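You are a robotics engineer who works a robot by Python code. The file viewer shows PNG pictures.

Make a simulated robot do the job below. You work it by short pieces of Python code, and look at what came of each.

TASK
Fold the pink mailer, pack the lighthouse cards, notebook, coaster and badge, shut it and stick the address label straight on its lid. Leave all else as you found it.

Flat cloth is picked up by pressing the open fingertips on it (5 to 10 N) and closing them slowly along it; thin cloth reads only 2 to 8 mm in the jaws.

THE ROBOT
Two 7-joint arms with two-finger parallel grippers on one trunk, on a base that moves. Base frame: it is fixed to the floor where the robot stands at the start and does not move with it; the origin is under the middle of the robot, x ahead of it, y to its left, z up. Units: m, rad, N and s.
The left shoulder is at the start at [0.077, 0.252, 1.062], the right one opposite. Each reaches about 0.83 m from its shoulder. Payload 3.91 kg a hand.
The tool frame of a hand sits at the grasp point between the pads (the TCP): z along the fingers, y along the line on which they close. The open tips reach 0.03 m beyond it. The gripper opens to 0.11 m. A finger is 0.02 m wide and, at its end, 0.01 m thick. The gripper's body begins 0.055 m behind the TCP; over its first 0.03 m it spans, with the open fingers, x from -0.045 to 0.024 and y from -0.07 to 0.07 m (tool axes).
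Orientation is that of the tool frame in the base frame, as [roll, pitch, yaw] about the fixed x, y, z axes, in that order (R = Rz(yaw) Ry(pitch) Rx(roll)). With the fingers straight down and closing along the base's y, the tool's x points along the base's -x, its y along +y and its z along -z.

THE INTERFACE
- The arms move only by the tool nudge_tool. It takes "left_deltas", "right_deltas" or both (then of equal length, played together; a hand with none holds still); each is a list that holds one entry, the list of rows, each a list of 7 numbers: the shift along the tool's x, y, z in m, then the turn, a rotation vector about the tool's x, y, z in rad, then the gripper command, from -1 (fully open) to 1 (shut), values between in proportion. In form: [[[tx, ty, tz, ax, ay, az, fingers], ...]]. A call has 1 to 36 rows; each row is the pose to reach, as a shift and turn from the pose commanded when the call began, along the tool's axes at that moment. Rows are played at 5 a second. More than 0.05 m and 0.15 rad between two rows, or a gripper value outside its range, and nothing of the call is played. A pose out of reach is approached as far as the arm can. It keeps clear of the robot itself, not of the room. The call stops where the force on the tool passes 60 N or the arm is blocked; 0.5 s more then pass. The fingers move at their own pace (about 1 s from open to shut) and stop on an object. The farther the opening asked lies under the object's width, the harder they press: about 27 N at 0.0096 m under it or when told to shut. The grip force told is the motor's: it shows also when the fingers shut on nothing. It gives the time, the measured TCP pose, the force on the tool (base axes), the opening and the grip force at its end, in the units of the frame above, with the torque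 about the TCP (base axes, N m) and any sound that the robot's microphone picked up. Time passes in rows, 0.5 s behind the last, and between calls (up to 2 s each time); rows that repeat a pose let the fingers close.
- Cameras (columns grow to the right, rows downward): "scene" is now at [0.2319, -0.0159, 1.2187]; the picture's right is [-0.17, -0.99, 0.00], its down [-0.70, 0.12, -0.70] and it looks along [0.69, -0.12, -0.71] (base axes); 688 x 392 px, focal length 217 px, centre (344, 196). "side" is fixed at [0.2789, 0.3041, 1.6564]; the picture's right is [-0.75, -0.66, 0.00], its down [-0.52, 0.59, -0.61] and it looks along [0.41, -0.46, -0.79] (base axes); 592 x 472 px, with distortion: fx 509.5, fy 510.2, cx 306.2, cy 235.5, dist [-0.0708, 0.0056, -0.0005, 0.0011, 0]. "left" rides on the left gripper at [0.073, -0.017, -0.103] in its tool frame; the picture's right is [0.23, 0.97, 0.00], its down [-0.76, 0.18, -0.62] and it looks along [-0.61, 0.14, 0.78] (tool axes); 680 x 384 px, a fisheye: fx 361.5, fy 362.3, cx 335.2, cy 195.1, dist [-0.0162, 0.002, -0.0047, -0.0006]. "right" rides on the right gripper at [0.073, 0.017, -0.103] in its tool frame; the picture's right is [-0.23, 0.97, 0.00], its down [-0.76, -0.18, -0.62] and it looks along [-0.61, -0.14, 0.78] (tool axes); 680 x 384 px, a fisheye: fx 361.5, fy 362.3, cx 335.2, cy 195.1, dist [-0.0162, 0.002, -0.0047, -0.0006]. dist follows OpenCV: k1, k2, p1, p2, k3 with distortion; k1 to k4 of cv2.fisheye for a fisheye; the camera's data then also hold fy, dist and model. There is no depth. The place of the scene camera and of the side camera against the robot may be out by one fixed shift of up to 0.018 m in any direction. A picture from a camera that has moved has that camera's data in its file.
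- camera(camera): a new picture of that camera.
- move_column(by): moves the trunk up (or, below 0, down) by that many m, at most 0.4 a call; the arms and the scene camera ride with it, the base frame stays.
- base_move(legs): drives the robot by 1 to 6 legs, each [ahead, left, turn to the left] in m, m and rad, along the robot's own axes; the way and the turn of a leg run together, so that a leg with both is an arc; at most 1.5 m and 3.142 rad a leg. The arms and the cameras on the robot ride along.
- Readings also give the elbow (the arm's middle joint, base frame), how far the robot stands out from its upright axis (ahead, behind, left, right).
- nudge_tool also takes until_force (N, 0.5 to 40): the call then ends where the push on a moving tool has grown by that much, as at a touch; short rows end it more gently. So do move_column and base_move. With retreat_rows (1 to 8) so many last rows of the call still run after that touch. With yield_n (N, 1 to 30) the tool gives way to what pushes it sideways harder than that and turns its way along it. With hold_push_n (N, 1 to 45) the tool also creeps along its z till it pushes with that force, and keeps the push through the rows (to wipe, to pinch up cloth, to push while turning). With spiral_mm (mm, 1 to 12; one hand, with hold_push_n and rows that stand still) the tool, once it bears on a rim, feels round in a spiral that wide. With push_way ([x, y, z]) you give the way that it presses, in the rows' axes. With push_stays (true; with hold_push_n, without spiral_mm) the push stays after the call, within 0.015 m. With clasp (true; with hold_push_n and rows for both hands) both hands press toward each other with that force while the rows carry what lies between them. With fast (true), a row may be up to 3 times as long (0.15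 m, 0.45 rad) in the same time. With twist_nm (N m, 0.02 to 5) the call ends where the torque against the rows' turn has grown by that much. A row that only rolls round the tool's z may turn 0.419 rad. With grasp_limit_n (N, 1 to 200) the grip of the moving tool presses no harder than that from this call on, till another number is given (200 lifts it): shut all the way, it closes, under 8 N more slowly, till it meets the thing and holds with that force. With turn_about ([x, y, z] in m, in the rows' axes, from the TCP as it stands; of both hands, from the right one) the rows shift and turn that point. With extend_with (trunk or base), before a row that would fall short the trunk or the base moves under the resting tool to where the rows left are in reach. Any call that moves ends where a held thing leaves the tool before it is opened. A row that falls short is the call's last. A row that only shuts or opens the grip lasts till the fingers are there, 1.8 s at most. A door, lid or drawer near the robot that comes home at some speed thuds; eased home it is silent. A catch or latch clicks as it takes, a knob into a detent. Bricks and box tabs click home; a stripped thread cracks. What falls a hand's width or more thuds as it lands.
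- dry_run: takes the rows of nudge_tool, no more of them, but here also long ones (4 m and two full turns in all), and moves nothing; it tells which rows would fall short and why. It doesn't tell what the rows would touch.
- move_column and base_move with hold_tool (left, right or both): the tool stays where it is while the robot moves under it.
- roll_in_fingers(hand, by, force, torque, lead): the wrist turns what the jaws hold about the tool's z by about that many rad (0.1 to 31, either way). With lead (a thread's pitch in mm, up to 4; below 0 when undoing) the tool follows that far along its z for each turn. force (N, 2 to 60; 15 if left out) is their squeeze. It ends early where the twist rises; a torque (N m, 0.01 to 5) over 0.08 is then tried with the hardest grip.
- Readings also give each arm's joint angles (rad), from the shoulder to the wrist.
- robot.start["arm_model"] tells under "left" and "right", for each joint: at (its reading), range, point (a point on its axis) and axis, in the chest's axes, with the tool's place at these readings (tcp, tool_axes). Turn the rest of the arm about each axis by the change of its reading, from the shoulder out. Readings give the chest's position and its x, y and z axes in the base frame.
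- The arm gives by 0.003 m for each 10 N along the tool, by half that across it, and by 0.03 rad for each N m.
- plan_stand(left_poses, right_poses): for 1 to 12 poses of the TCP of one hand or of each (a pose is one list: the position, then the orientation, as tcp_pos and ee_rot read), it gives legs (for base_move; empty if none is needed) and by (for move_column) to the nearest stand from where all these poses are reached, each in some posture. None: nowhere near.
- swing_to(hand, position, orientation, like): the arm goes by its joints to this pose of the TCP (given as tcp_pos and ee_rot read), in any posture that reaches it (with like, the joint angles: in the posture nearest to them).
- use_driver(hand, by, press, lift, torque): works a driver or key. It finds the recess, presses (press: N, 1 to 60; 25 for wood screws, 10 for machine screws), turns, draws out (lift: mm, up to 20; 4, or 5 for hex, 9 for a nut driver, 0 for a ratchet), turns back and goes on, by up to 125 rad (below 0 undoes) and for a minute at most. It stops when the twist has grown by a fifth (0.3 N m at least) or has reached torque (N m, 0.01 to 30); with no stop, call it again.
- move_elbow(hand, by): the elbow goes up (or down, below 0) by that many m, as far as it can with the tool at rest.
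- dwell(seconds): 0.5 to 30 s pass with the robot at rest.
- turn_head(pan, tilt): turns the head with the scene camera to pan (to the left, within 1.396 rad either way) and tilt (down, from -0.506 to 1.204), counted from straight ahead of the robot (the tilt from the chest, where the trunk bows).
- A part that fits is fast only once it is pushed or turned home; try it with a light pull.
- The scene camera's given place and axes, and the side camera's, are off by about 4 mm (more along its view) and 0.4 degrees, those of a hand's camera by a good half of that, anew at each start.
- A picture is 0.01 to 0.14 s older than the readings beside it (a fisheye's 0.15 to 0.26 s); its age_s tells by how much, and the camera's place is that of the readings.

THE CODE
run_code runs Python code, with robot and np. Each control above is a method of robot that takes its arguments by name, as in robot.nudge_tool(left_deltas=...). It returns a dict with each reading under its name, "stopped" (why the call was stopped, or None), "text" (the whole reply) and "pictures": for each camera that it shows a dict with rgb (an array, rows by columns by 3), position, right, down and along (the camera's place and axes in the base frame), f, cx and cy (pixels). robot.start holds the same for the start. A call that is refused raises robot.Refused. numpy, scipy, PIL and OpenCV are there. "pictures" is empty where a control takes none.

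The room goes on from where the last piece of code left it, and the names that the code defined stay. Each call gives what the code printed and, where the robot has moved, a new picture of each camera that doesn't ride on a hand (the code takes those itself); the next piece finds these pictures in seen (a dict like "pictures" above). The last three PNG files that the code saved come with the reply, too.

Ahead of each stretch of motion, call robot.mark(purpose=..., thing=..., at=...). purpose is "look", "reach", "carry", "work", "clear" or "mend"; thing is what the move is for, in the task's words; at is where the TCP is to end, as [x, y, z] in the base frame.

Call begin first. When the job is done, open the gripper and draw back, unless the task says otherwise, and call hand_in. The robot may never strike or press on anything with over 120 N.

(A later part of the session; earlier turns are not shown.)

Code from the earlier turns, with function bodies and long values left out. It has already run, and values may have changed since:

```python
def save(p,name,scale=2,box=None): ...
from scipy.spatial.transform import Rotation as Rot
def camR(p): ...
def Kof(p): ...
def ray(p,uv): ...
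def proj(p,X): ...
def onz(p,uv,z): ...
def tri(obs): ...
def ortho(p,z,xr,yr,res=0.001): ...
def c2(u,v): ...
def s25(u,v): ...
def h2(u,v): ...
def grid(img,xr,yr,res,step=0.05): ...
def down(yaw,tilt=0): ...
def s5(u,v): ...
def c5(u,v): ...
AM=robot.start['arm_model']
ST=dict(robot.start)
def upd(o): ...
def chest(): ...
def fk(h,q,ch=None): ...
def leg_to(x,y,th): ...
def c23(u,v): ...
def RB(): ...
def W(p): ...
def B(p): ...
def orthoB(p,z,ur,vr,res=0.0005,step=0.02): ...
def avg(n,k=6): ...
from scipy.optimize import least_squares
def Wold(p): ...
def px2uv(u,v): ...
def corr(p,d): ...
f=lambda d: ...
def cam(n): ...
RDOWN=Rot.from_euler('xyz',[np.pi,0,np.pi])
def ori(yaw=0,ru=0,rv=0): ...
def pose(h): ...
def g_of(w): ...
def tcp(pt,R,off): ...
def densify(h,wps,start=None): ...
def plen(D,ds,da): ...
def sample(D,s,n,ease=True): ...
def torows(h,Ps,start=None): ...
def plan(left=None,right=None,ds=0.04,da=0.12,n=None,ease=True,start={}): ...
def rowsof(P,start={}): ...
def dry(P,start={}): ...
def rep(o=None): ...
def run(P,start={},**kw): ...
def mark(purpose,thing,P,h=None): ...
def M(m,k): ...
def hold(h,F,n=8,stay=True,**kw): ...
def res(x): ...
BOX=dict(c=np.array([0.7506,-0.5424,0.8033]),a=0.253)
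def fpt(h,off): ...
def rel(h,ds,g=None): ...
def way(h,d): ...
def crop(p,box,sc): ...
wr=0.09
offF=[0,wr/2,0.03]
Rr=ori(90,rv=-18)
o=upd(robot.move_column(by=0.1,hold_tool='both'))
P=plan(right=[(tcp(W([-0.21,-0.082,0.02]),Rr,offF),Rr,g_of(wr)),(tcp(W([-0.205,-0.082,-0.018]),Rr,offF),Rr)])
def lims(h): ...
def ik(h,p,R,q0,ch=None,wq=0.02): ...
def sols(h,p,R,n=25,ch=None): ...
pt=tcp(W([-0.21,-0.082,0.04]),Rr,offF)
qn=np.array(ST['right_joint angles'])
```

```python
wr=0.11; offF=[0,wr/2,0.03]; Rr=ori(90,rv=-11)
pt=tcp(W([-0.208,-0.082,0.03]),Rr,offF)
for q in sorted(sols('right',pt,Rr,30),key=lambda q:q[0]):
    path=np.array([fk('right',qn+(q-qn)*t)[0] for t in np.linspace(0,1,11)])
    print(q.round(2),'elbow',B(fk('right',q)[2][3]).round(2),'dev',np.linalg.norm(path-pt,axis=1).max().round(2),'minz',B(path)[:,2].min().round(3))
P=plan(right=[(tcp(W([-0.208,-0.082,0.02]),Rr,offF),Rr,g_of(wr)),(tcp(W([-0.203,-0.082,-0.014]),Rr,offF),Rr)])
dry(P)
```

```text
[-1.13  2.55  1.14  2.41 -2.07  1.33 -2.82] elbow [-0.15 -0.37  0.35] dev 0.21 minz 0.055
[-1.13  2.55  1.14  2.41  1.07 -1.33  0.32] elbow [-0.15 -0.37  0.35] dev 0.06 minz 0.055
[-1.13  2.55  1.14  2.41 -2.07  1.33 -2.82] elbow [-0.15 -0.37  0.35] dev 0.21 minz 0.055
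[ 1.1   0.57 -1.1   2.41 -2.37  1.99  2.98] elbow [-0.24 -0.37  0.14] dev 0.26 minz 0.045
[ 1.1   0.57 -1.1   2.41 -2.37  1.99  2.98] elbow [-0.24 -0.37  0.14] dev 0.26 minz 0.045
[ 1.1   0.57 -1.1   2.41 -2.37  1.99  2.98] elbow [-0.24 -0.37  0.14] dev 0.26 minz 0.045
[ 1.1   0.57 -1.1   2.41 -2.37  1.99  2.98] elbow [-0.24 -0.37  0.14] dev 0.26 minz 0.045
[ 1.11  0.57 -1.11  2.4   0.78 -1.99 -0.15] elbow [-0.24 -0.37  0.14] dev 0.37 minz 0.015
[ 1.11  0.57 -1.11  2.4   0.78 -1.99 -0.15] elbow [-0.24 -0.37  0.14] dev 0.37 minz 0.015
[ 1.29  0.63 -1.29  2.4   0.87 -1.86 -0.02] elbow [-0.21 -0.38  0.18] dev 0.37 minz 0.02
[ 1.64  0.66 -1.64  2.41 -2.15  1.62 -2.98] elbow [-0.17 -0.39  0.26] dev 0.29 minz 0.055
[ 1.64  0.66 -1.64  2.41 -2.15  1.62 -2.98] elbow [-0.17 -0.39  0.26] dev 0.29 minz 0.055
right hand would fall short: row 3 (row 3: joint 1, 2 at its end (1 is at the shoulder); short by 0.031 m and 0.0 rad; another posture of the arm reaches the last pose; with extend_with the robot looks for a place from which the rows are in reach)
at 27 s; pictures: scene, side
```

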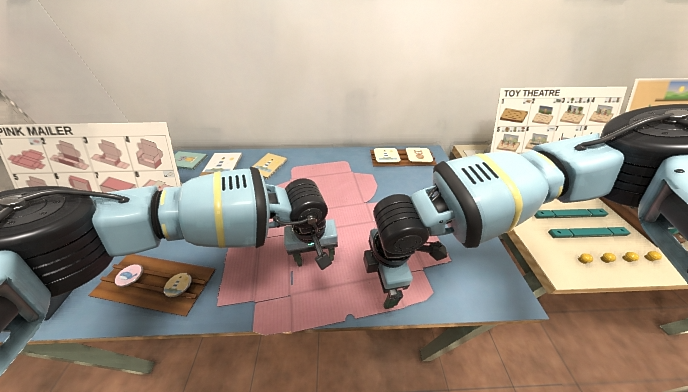

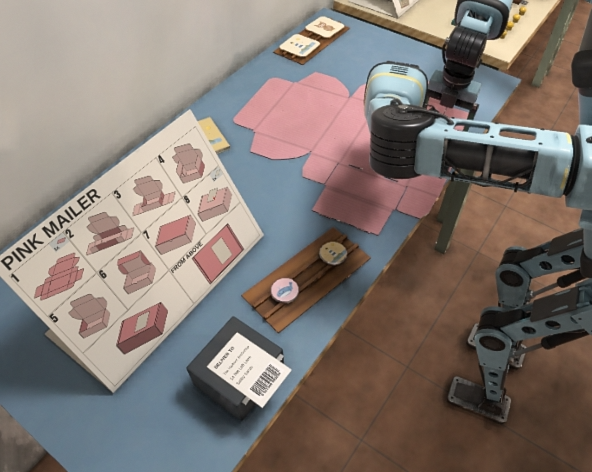

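```python
pt=tcp(W([-0.208,-0.085,0.045]),Rr,offF)
qT,e,a=ik('right',pt,Rr,np.array([1.6,0.66,-1.64,2.41,1.0,-1.62,0.16]),None,0.002); print(qT,e,a)
def show(qa,qb,n=9):
    for t in np.linspace(0,1,n):
        p,R,pts=fk('right',qa+(qb-qa)*t); print(round(t,2),'tcp',B(p).round(2),'z',RB().inv().apply(R[:,2]).round(2),'elbow',B(pts[3]).round(2),'wrist',B(pts[5]).round(2))
show(qn,qT)
```

```text
[ 1.6552  0.671  -1.5967  2.4271  1.0326 -1.6463  0.1557] 1.372998357225947e-08 5.1451884549303274e-08
0.0 tcp [-0.1  -0.09  0.06] z [ 0.02  0.   -1.  ] elbow [-0.14 -0.37  0.36] wrist [-0.1  -0.09  0.25]
0.12 tcp [-0.06 -0.25  0.09] z [ 0.12 -0.27 -0.95] elbow [-0.2  -0.44  0.43] wrist [-0.08 -0.2   0.27]
0.25 tcp [-0.09 -0.38  0.12] z [ 0.09 -0.4  -0.91] elbow [-0.29 -0.49  0.46] wrist [-0.1 -0.3  0.3]
0.38 tcp [-0.14 -0.43  0.12] z [ 0.02 -0.37 -0.93] elbow [-0.37 -0.53  0.43] wrist [-0.14 -0.36  0.29]
0.5 tcp [-0.17 -0.41  0.08] z [-0.02 -0.22 -0.97] elbow [-0.41 -0.54  0.36] wrist [-0.17 -0.37  0.26]
0.62 tcp [-0.17 -0.34  0.04] z [-0.01 -0.05 -1.  ] elbow [-0.4  -0.53  0.29] wrist [-0.17 -0.33  0.23]
0.75 tcp [-0.16 -0.23  0.04] z [ 0.01  0.08 -1.  ] elbow [-0.34 -0.5   0.23] wrist [-0.16 -0.25  0.23]
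0.88 tcp [-0.15 -0.14  0.06] z [ 0.07  0.09 -0.99] elbow [-0.25 -0.45  0.22] wrist [-0.17 -0.16  0.25]
1.0 tcp [-0.16 -0.08  0.08] z [ 0.19  0.   -0.98] elbow [-0.17 -0.39  0.27] wrist [-0.2  -0.09  0.27]
at 27 s; pictures: none, as the robot has not moved
```

```python
qm0=qn+(qT-qn)*0.5
pm=W([-0.18,-0.37,0.14]); Rm=ori(90,ru=-10,rv=-5)
qm,e,a=ik('right',pm,Rm,qm0,None,0.01); print(qm,e,a)
pt=tcp(W([-0.21,-0.085,0.06]),Rr,offF)
qT,e,a=ik('right',pt,Rr,qT,None,0.002)
show(qn,qm,6); show(qm,qT,6)
```

```text
[ 0.431   1.8268 -0.2783  2.4536  1.3441 -1.2837 -0.6641] 5.93631184128273e-06 3.830559675487849e-05
0.0 tcp [-0.1  -0.09  0.06] z [ 0.02  0.   -1.  ] elbow [-0.14 -0.37  0.36] wrist [-0.1  -0.09  0.25]
0.2 tcp [-0.07 -0.2   0.09] z [ 0.11 -0.2  -0.97] elbow [-0.18 -0.41  0.43] wrist [-0.09 -0.16  0.28]
0.4 tcp [-0.08 -0.3   0.13] z [ 0.13 -0.33 -0.94] elbow [-0.24 -0.45  0.48] wrist [-0.11 -0.24  0.31]
0.6 tcp [-0.11 -0.36  0.15] z [ 0.11 -0.36 -0.93] elbow [-0.31 -0.49  0.49] wrist [-0.13 -0.29  0.33]
0.8 tcp [-0.15 -0.39  0.15] z [ 0.09 -0.3  -0.95] elbow [-0.37 -0.51  0.48] wrist [-0.17 -0.33  0.33]
1.0 tcp [-0.18 -0.37  0.14] z [ 0.09 -0.17 -0.98] elbow [-0.41 -0.53  0.44] wrist [-0.2  -0.34  0.33]
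0.0 tcp [-0.18 -0.37  0.14] z [ 0.09 -0.17 -0.98] elbow [-0.41 -0.53  0.44] wrist [-0.2  -0.34  0.33]
0.2 tcp [-0.18 -0.33  0.11] z [ 0.07 -0.04 -1.  ] elbow [-0.41 -0.54  0.36] wrist [-0.2  -0.33  0.3 ]
0.4 tcp [-0.17 -0.27  0.08] z [ 0.06  0.08 -0.99] elbow [-0.38 -0.53  0.29] wrist [-0.19 -0.29  0.27]
0.6 tcp [-0.16 -0.2   0.08] z [ 0.06  0.14 -0.99] elbow [-0.31 -0.5   0.25] wrist [-0.18 -0.22  0.27]
0.8 tcp [-0.16 -0.13  0.09] z [ 0.09  0.11 -0.99] elbow [-0.24 -0.45  0.25] wrist [-0.18 -0.15  0.28]
1.0 tcp [-0.16 -0.09  0.1 ] z [ 0.19  0.   -0.98] elbow [-0.17 -0.39  0.28] wrist [-0.2  -0.09  0.29]
at 27 s; pictures: none, as the robot has not moved
```

```python
def swing(h,p,R,like):
    o=upd(robot.swing_to(hand=h,position=list(map(float,p)),orientation=list(map(float,R.as_euler('xyz'))),like=list(map(float,like)))); rep(o); return o
robot.mark(purpose='reach',thing='pink mailer',at=list(map(float,pt)))
try:
    swing('right',pm,Rm,qm)
    swing('right',pt,Rr,qT)
except robot.Refused as e: print('refused',e)
```

```text
l tcp [-0.0066  0.0565  0.0285] tip [-0.0064  0.0565 -0.0015] F [ 0.5 -0.  14. ] T [0.1  0.07 0.06] w 0.0696 q [ 1.86  0.21 -1.83  1.52 -1.69  1.28 -1.78]
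r tcp [-0.1793 -0.3702  0.1402] tip [-0.1767 -0.3756  0.1108] F [-0.2 -0.9  0.6] T [ 0.   -0.03  0.01] w 0.1 q [ 0.41  1.82 -0.26  2.45  1.34 -1.29 -0.65]
l tcp [-0.0066  0.0565  0.0285] tip [-0.0064  0.0565 -0.0015] F [-0.2  0.5 13.7] T [0.05 0.09 0.07] w 0.0696 q [ 1.86  0.21 -1.84  1.52 -1.69  1.27 -1.78]
r tcp [-0.1621 -0.0847  0.1001] tip [-0.1564 -0.0848  0.0706] F [-0.9  0.1  0.1] T [-0.02  0.01 -0.03] w 0.1 q [ 1.64  0.67 -1.54  2.44  1.07 -1.69  0.15]
at 35 s; pictures: scene, side
```

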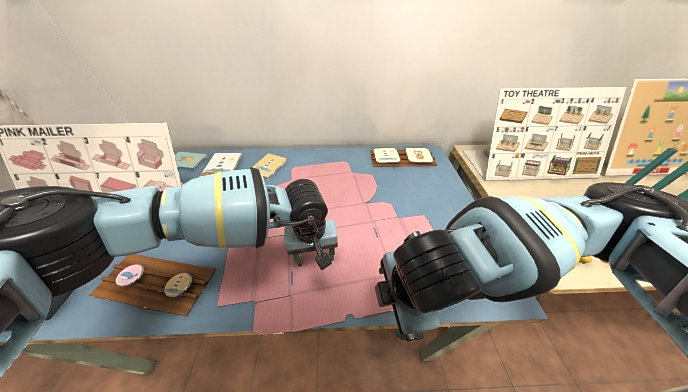

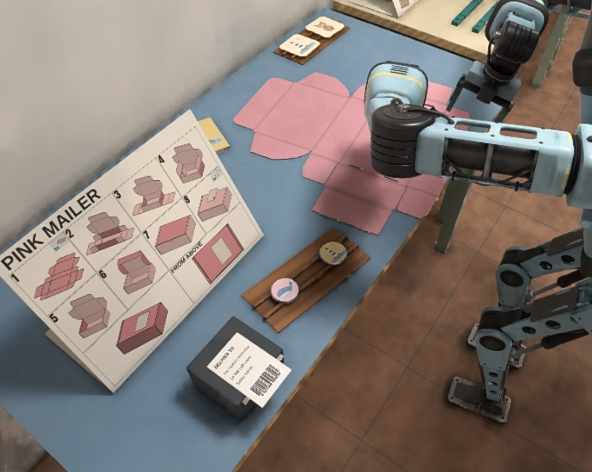

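```python
P=rel('left',[(-0.042*t,0,0) for t in (0.1,0.3,0.55,0.8,0.95,1,1)])
mark('work','pink mailer',P)
o=run(P,hold_push_n=15,push_stays=True)
```

```text
> left joints allow a turn about the tool's z of: [1.222, -5.061]
l tcp [-0.0441  0.0555  0.0294] tip [-0.0437  0.0554 -0.0006] F [ 6.   0.4 16.1] T [ 0.13 -0.06 -0.01] w 0.0695 q [ 1.86  0.24 -1.85  1.68 -1.74  1.28 -1.64]
r tcp [-0.1618 -0.0848  0.1   ] tip [-0.1561 -0.0848  0.0705] F [-1.3  0.6  0.1] T [ 0.01 -0.01  0.02] w 0.1 q [ 1.64  0.67 -1.54  2.44  1.07 -1.69  0.15]
at 36 s; pictures: scene, side
```

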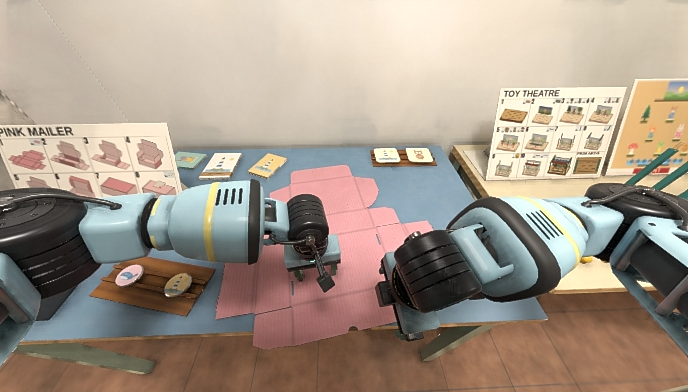

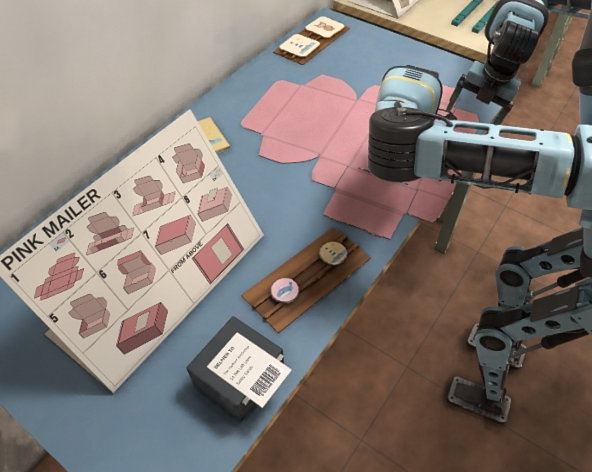

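```python
R5=cam('right'); C5=cam('scene'); L5=cam('left')
orthoB(C5,0,(-0.24,0.38),(-0.32,0.36),0.0005,0.02).save('a.png')
orthoB(R5,0,(-0.24,0.1),(-0.2,0.14),0.0003,0.01).save('b.png')
```

```text
at 36 s; pictures: a.png, b.png
```

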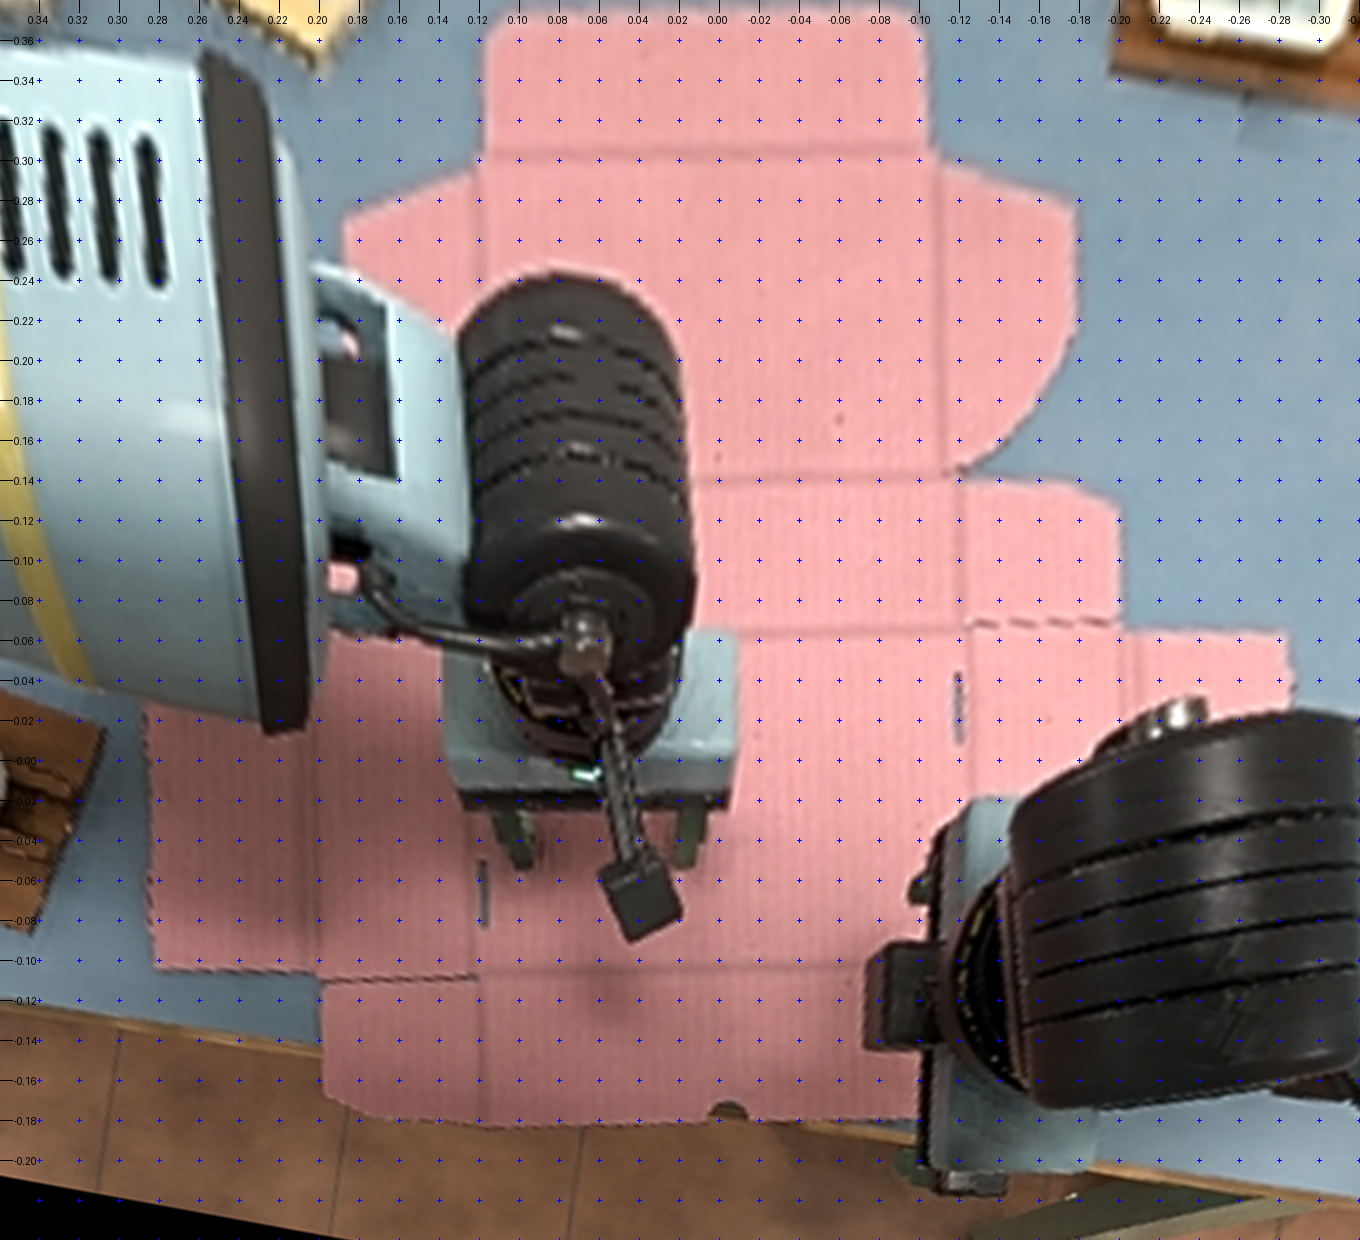

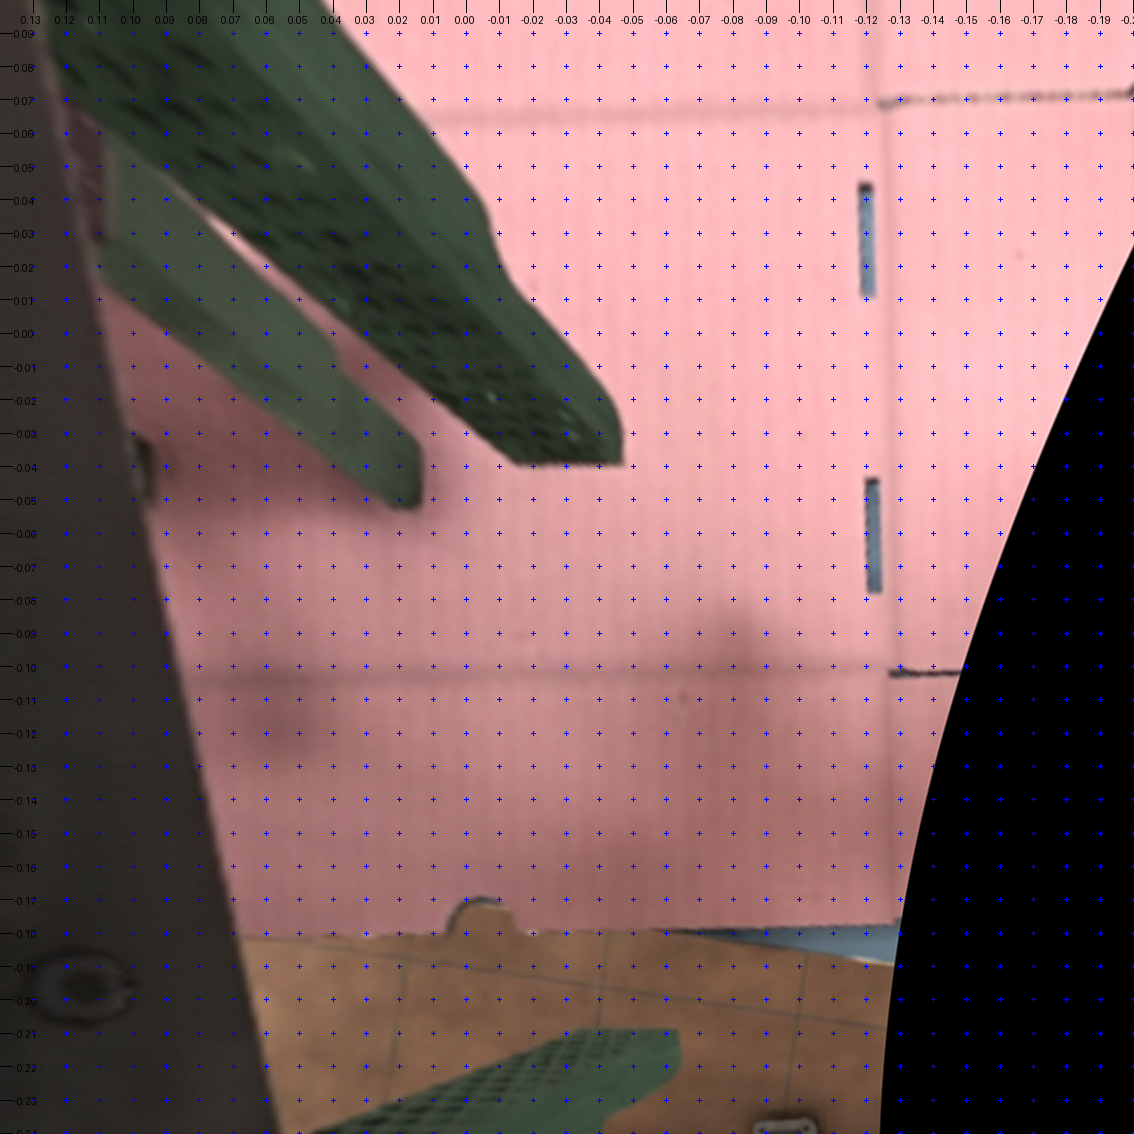

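```python
BOX=dict(c=W([-0.0197,-0.001,0]),a=BOX['a']+0.022)
Rl=ori(0,rv=-20); offL=[-0.01,0,0.016]
print(RB().inv().apply(Rl.as_matrix().T))
pl,Rl0=pose('left')
P=plan(left=[(pl+[0,0,0.02],Rl0),(tcp(W([-0.172,0.09,0.035]),Rl,offL),Rl,1.0),(tcp(W([-0.170,0.09,0.0]),Rl,offL),Rl),(tcp(W([-0.164,0.09,-0.003]),Rl,offL),Rl)],
       right=[(W([0.01,-0.075,0.06]),ori(90),g_of(0.06)),(W([0.01,-0.075,0.037]),ori(90))],ds=0.03)
print(len(P['left'])); dry(P)
```

```text
[[-0.9397  0.     -0.342 ]
 [ 0.      1.      0.    ]
 [ 0.342   0.     -0.9397]]
8
every row is in reach
at 36 s; pictures: scene, side
```

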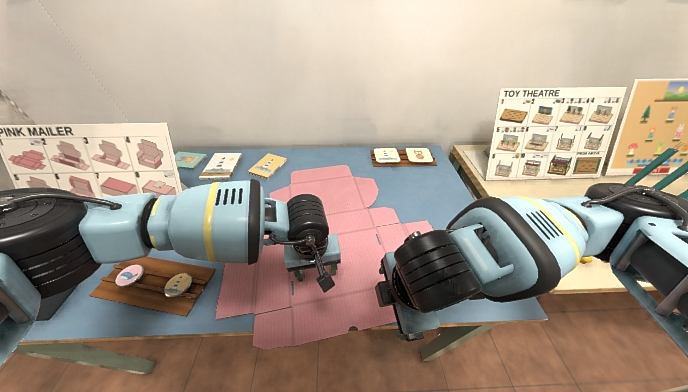

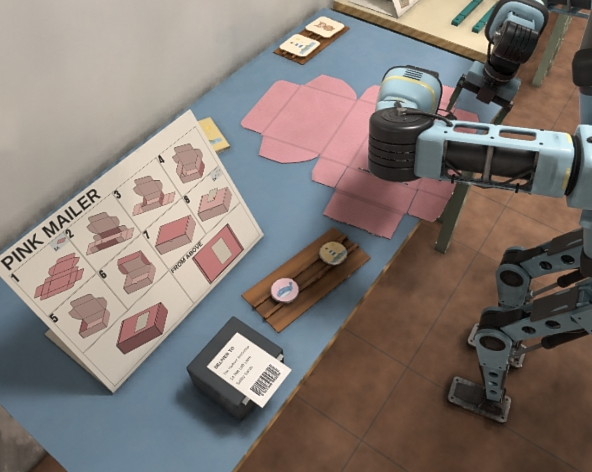

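```python
def cmdpose(h):
    p,R=pose(h); F=np.array(ST[h+'_contact_force'])
    if np.linalg.norm(F)<3: return p,R
    f=R.inv().apply(F); return p-R.apply(f*[0.00015,0.00015,0.0003]),R
def go(left=None,right=None,purpose=None,thing='pink mailer',h=None,ds=0.04,da=0.12,n=None,pad=0,ease=True,check=False,**kw):
    st={k:cmdpose(k) for k in('left','right')}
    P=plan(left,right,ds,da,n,ease,start=st)
    for k in P: P[k]+=P[k][-1:]*pad
    if check: print(len(list(P.values())[0]),'rows'); dry(P,st); return P
    if purpose: mark(purpose,thing,P,h)
    return run(P,st,**kw)
o=go(left=[(pl+[0,0,0.02],Rl0),(tcp(W([-0.172,0.09,0.035]),Rl,offL),Rl,1.0),(tcp(W([-0.170,0.09,0.0]),Rl,offL),Rl),(tcp(W([-0.164,0.09,-0.003]),Rl,offL),Rl)],
       right=[(W([0.01,-0.075,0.06]),ori(90),g_of(0.06)),(W([0.01,-0.075,0.037]),ori(90))],n=11,purpose='reach',h='left')
robot.mark(purpose='work',thing='pink mailer',at=list(map(float,W([0.01,-0.075,0.03]))))
o=hold('right',18,6)
print(fpt('left',offL))
save(cam('left'),'l.png')
```

```text
> left joints allow a turn about the tool's z of: [2.094, -4.538]
  > right joints allow a turn about the tool's z of: [3.665, -2.618]
l tcp [-0.1838  0.0929  0.0085] tip [-0.1739  0.0929 -0.0198] F [-0.2 -0.6  0.1] T [ 0.01 -0.    0.  ] w 0.0 q [ 1.8   0.18 -2.1   2.3  -2.35  1.52 -0.82]
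r tcp [ 0.012  -0.0752  0.0378] tip [ 0.0121 -0.0751  0.0078] F [0.3 0.2 0. ] T [-0.04 -0.01 -0.02] w 0.06 q [ 1.63  0.52 -1.5   1.71  1.24 -1.5  -0.41]
  > right joints allow a turn about the tool's z of: [3.84, -2.618]
l tcp [-0.1846  0.0924  0.0085] tip [-0.1748  0.0925 -0.0198] F [-0.  -0.8 -0.3] T [-0.02  0.01  0.02] w 0.0 q [ 1.8   0.18 -2.1   2.29 -2.35  1.52 -0.82]
r tcp [ 0.0115 -0.0757  0.0304] tip [ 0.0116 -0.0756  0.0004] F [-3.1 -2.4 18.2] T [-0.11  0.29  0.  ] w 0.0601 q [ 1.61  0.51 -1.51  1.69  1.23 -1.49 -0.42]
[-0.1699  0.0924 -0.0033]
at 41 s; pictures: scene, side, l.png
```

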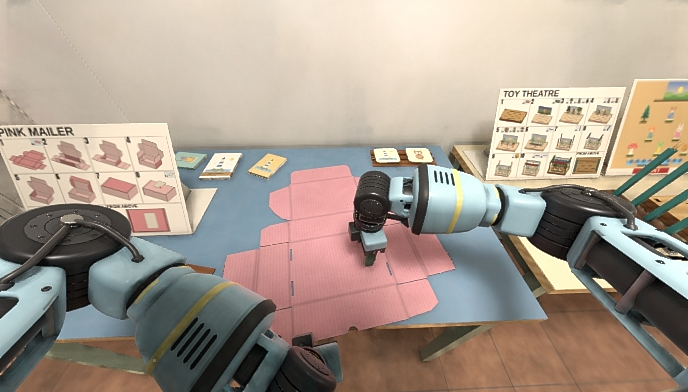

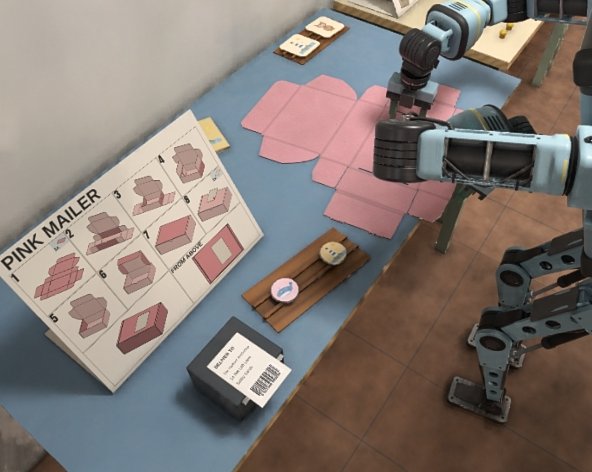

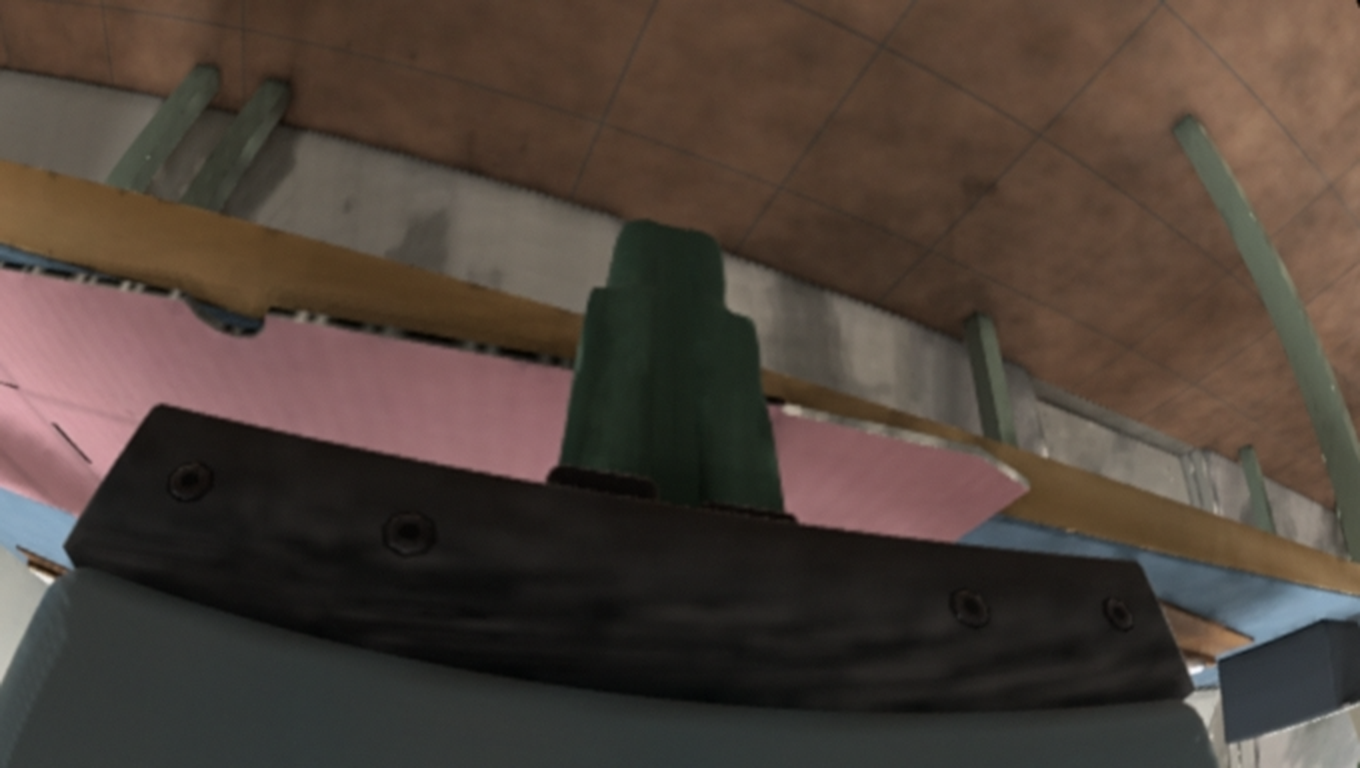

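```python
UH=0.0835
def arcF(th,r=0.077,v=0.09): t=np.radians(th); return W([-UH-r*np.cos(t),v,-0.002+r*np.sin(t)])
o=go(left=[(tcp(arcF(t,0.0765),Rl,offL),Rl) for t in range(0,41,5)],ds=0.012,pad=3,purpose='work')
print(fpt('left',offL),RB().inv().apply(ST['left_mean force']))
save(cam('left'),'l.png'); save(cam('right'),'r.png')
```

```text
> left joints allow a turn about the tool's z of: [2.443, -4.363]
l tcp [-0.1569  0.089   0.0579] tip [-0.1465  0.0891  0.0297] F [ 0.9  0.2 -0.2] T [ 0.01 -0.   -0.03] w 0.0 q [ 1.91  0.22 -1.99  2.32 -2.21  1.53 -0.89]
r tcp [ 0.015  -0.0744  0.0294] tip [ 0.0151 -0.0743 -0.0006] F [ 3.  -1.4 18.9] T [-0.07  0.35 -0.08] w 0.0596 q [ 1.61  0.51 -1.51  1.69  1.23 -1.49 -0.42]
[-0.142   0.0891  0.0463] [ 0.3048  0.0491 -0.22  ]
at 43 s; pictures: scene, side, l.png, r.png
```

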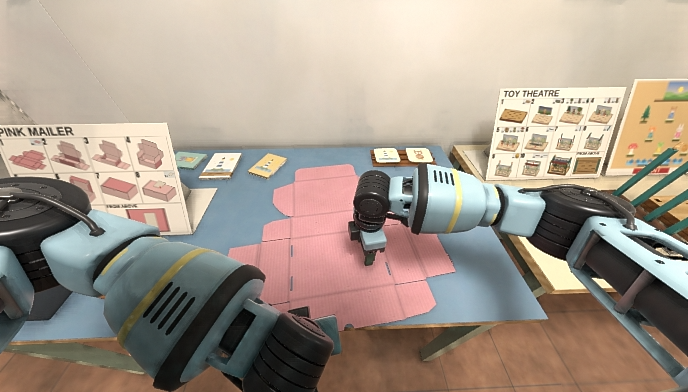

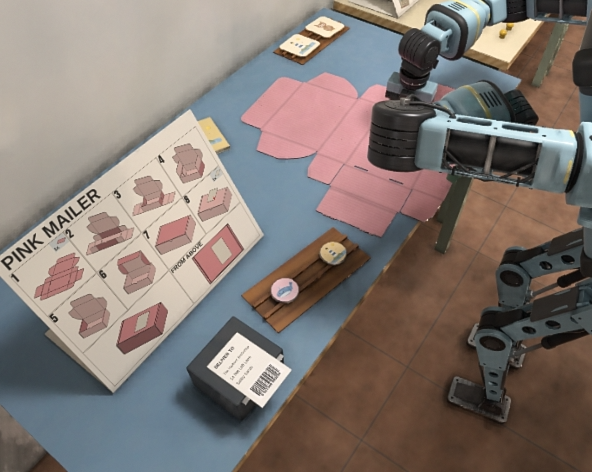

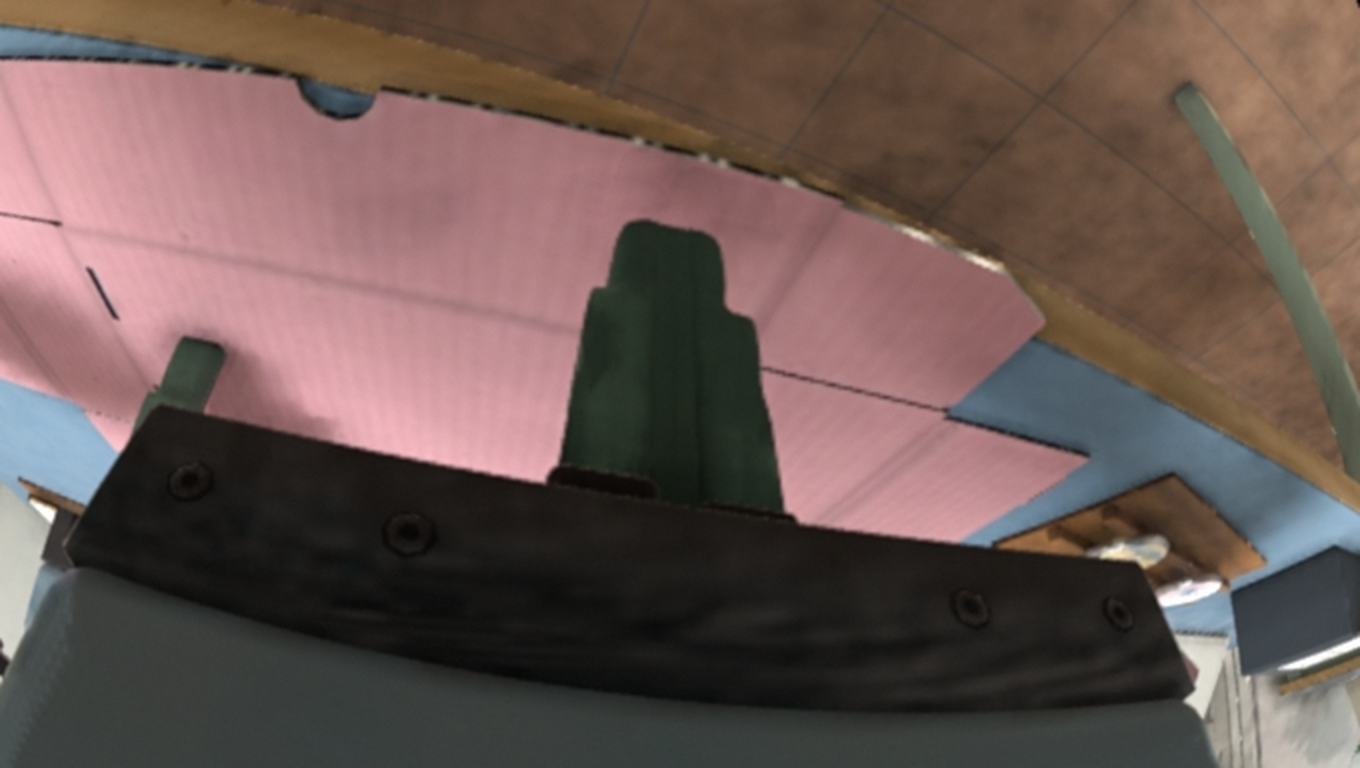

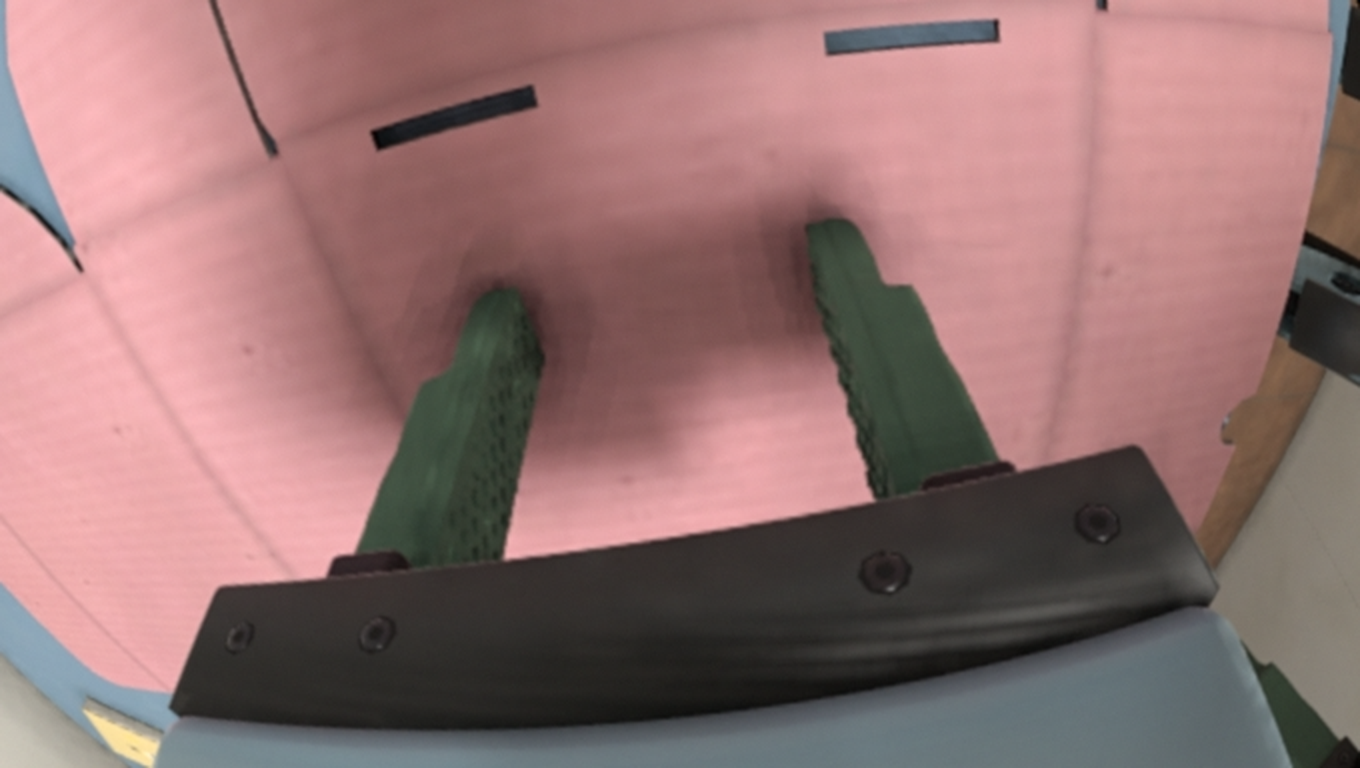

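```python
def ori2(az,tilt,roll=0):
    return RB()*Rot.from_euler('z',az,degrees=True)*Rot.from_euler('y',-tilt,degrees=True)*Rot.from_euler('z',roll,degrees=True)*RDOWN
C6=cam('scene'); R6=cam('right')
orthoB(C6,0,(-0.22,0.42),(-0.32,0.36),0.0005,0.02).save('a.png')
print(B(onz(R6,[h2(375,139),h2(536,96),h2(826,44),h2(998,30),h2(275,154)],BOX['c'][2])))
Rl=ori2(-35,68); offT=[-0.01,0,0.03]
P=go(left=[(tcp(W([-0.20,0.09,0.02]),ori2(-15,45),offT),ori2(-15,45)),(tcp(W([-0.19,0.085,-0.012]),Rl,offT),Rl)],check=True)
```

```text
[[ 0.0611 -0.1219  0.    ]
 [ 0.027  -0.12    0.    ]
 [-0.0271 -0.1176  0.    ]
 [-0.0614 -0.1162  0.    ]
 [ 0.0846 -0.127   0.    ]]
9 rows
left hand would fall short: row 5, 6, 7, 8, 9 (row 5: the arm would meet the robot's body; short by 0.009 m and 0.105 rad; another posture of the arm reaches the last pose; with extend_with the robot looks for a place from which the rows are in reach)
at 43 s; pictures: scene, side, a.png
```

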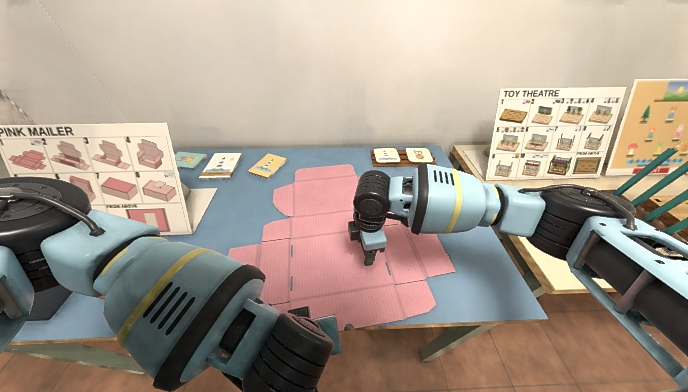

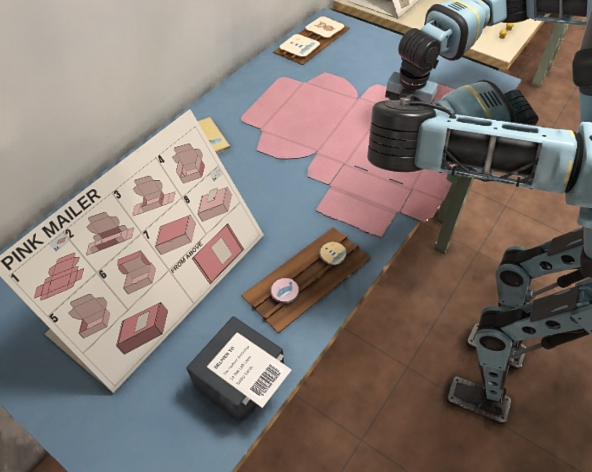

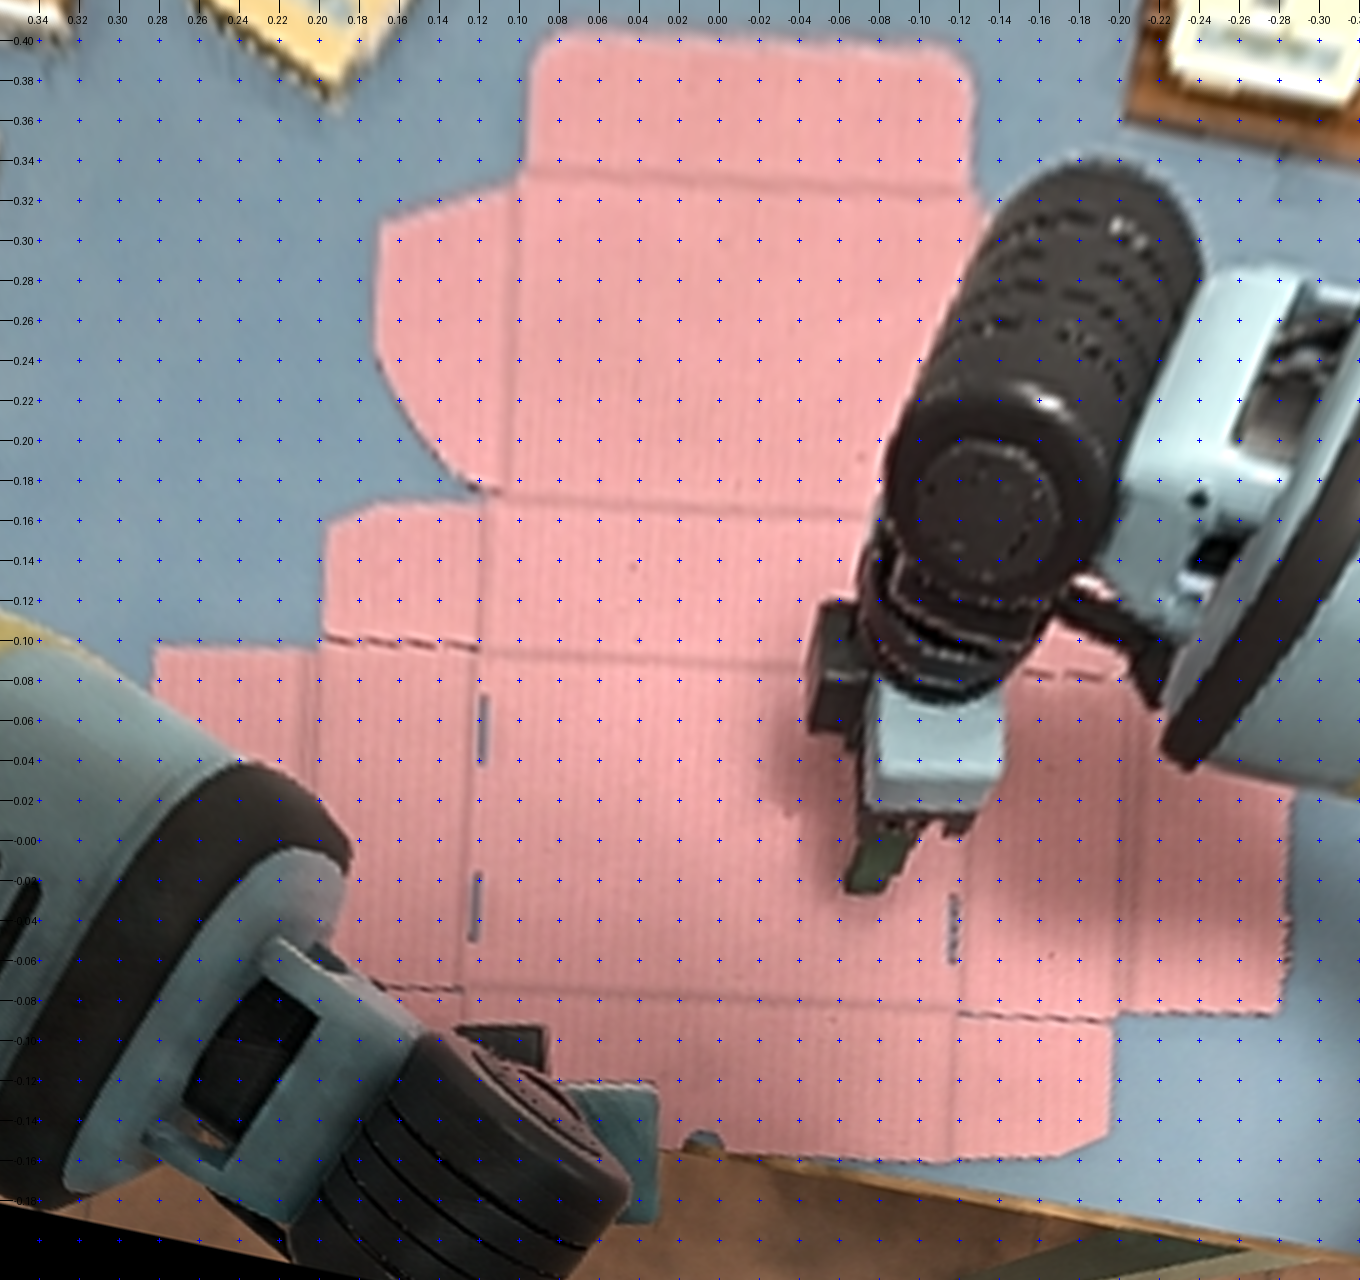

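```python
BOX=dict(c=W([0.0055,0.001,0]),a=BOX['a']-0.046)
robot.mark(purpose='mend',thing='pink mailer',at=list(map(float,pose('left')[0]+RB().apply([-0.08,0,0]))))
o=upd(robot.base_move(legs=[[-0.08,0,0]],hold_tool='right')); rep(o); print(ST['robot x, y, heading'])
Rl=ori2(-25,68)
P=go(left=[(tcp(W([-0.215,0.09,-0.005]),Rl,offT),Rl)],check=True)
```

```text
l tcp [-0.2461  0.0787  0.0587] tip [-0.2357  0.0792  0.0306] F [-0.5  0.4 -0.4] T [-0.01 -0.04  0.03] w 0.0 q [ 1.91  0.22 -1.99  2.32 -2.21  1.53 -0.89]
r tcp [ 0.0129 -0.0748  0.0294] tip [ 0.013  -0.0748 -0.0006] F [-1.4 -0.5 17.8] T [-0.09  0.19 -0.09] w 0.0596 q [ 1.65  0.37 -1.47  1.31  1.27 -1.46 -0.67]
[0.1925, -0.6416, 0.245]
8 rows
left hand would fall short: row 5, 6, 7, 8 (row 5: joint 3, 5 at its end (1 is at the shoulder); short by 0.005 m and 0.07 rad; another posture of the arm reaches the last pose; with extend_with the robot looks for a place from which the rows are in reach)
at 45 s; pictures: scene, side
```

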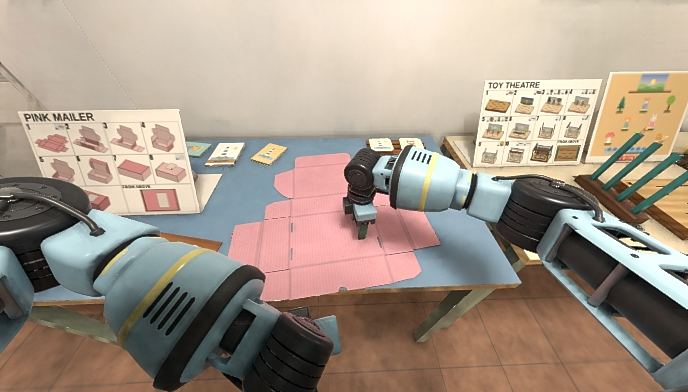

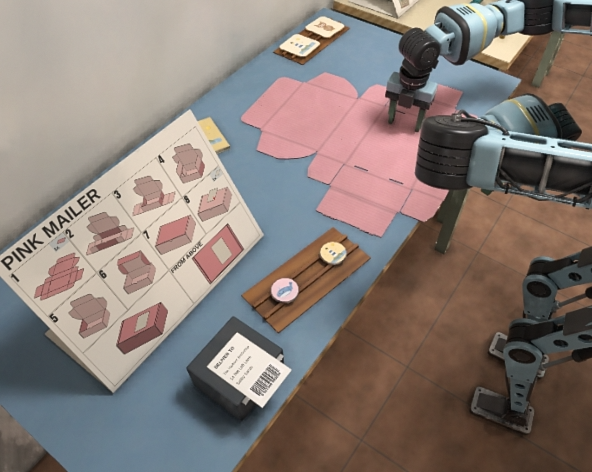

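```python
def tryq(**kw):
    st={k:cmdpose(k) for k in('left','right')}
    P=plan(start=st,**kw); n=len(list(P.values())[0])
    if n>36: P={h:[v[int(round(i))] for i in np.linspace(0,n-1,36)] for h,v in P.items()}
    return f'{n} rows: '+robot.dry_run(**rowsof(P,st))['text'][:230]
for az,tilt in[(-25,58),(-35,62),(-40,68),(-50,72),(-45,80)]:
    Rl=ori2(az,tilt)
    print(az,tilt,'slope',np.degrees(np.arctan(np.cos(np.radians(tilt))/np.sin(np.radians(tilt))/np.cos(np.radians(az)))).round(),tryq(left=[(tcp(W([-0.215,0.09,-0.005]),Rl,offT),Rl),(tcp(W([-0.165,0.09,-0.01]),Rl,offT),Rl)]))
```

```text
-25 58 slope 35.0 9 rows: left hand would fall short: row 6, 7, 8, 9 (row 6: joint 3, 5 at its end (1 is at the shoulder); short by 0.011 m and 0.122 rad; another posture of the arm reaches the last pose; with extend_with the robot looks for a place from w
-35 62 slope 33.0 10 rows: left hand would fall short: row 5, 6, 7, 8, 9, 10 (row 5: joint 3, 5 at its end (1 is at the shoulder); short by 0.004 m and 0.052 rad; another posture of the arm reaches the last pose; with extend_with the robot looks for a place
-40 68 slope 28.0 11 rows: left hand would fall short: row 5, 6, 7, 8, 9, 10, 11 (row 5: joint 3, 5 at its end (1 is at the shoulder); short by 0.004 m and 0.052 rad; another posture of the arm reaches the last pose; with extend_with the robot looks for a p
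-50 72 slope 27.0 12 rows: left hand would fall short: row 5, 6, 7, 8, 9, 10, 11, 12 (row 5: joint 3, 5 at its end (1 is at the shoulder); short by 0.006 m and 0.07 rad; another posture of the arm reaches the last pose; with extend_with the robot looks for 
-45 80 slope 14.0 13 rows: left hand would fall short: row 6, 7, 8, 9, 10, 11, 12, 13 (row 6: joint 3, 5 at its end (1 is at the shoulder); short by 0.01 m and 0.157 rad; another posture of the arm reaches the last pose; with extend_with the robot looks for
at 45 s; pictures: scene, side
```

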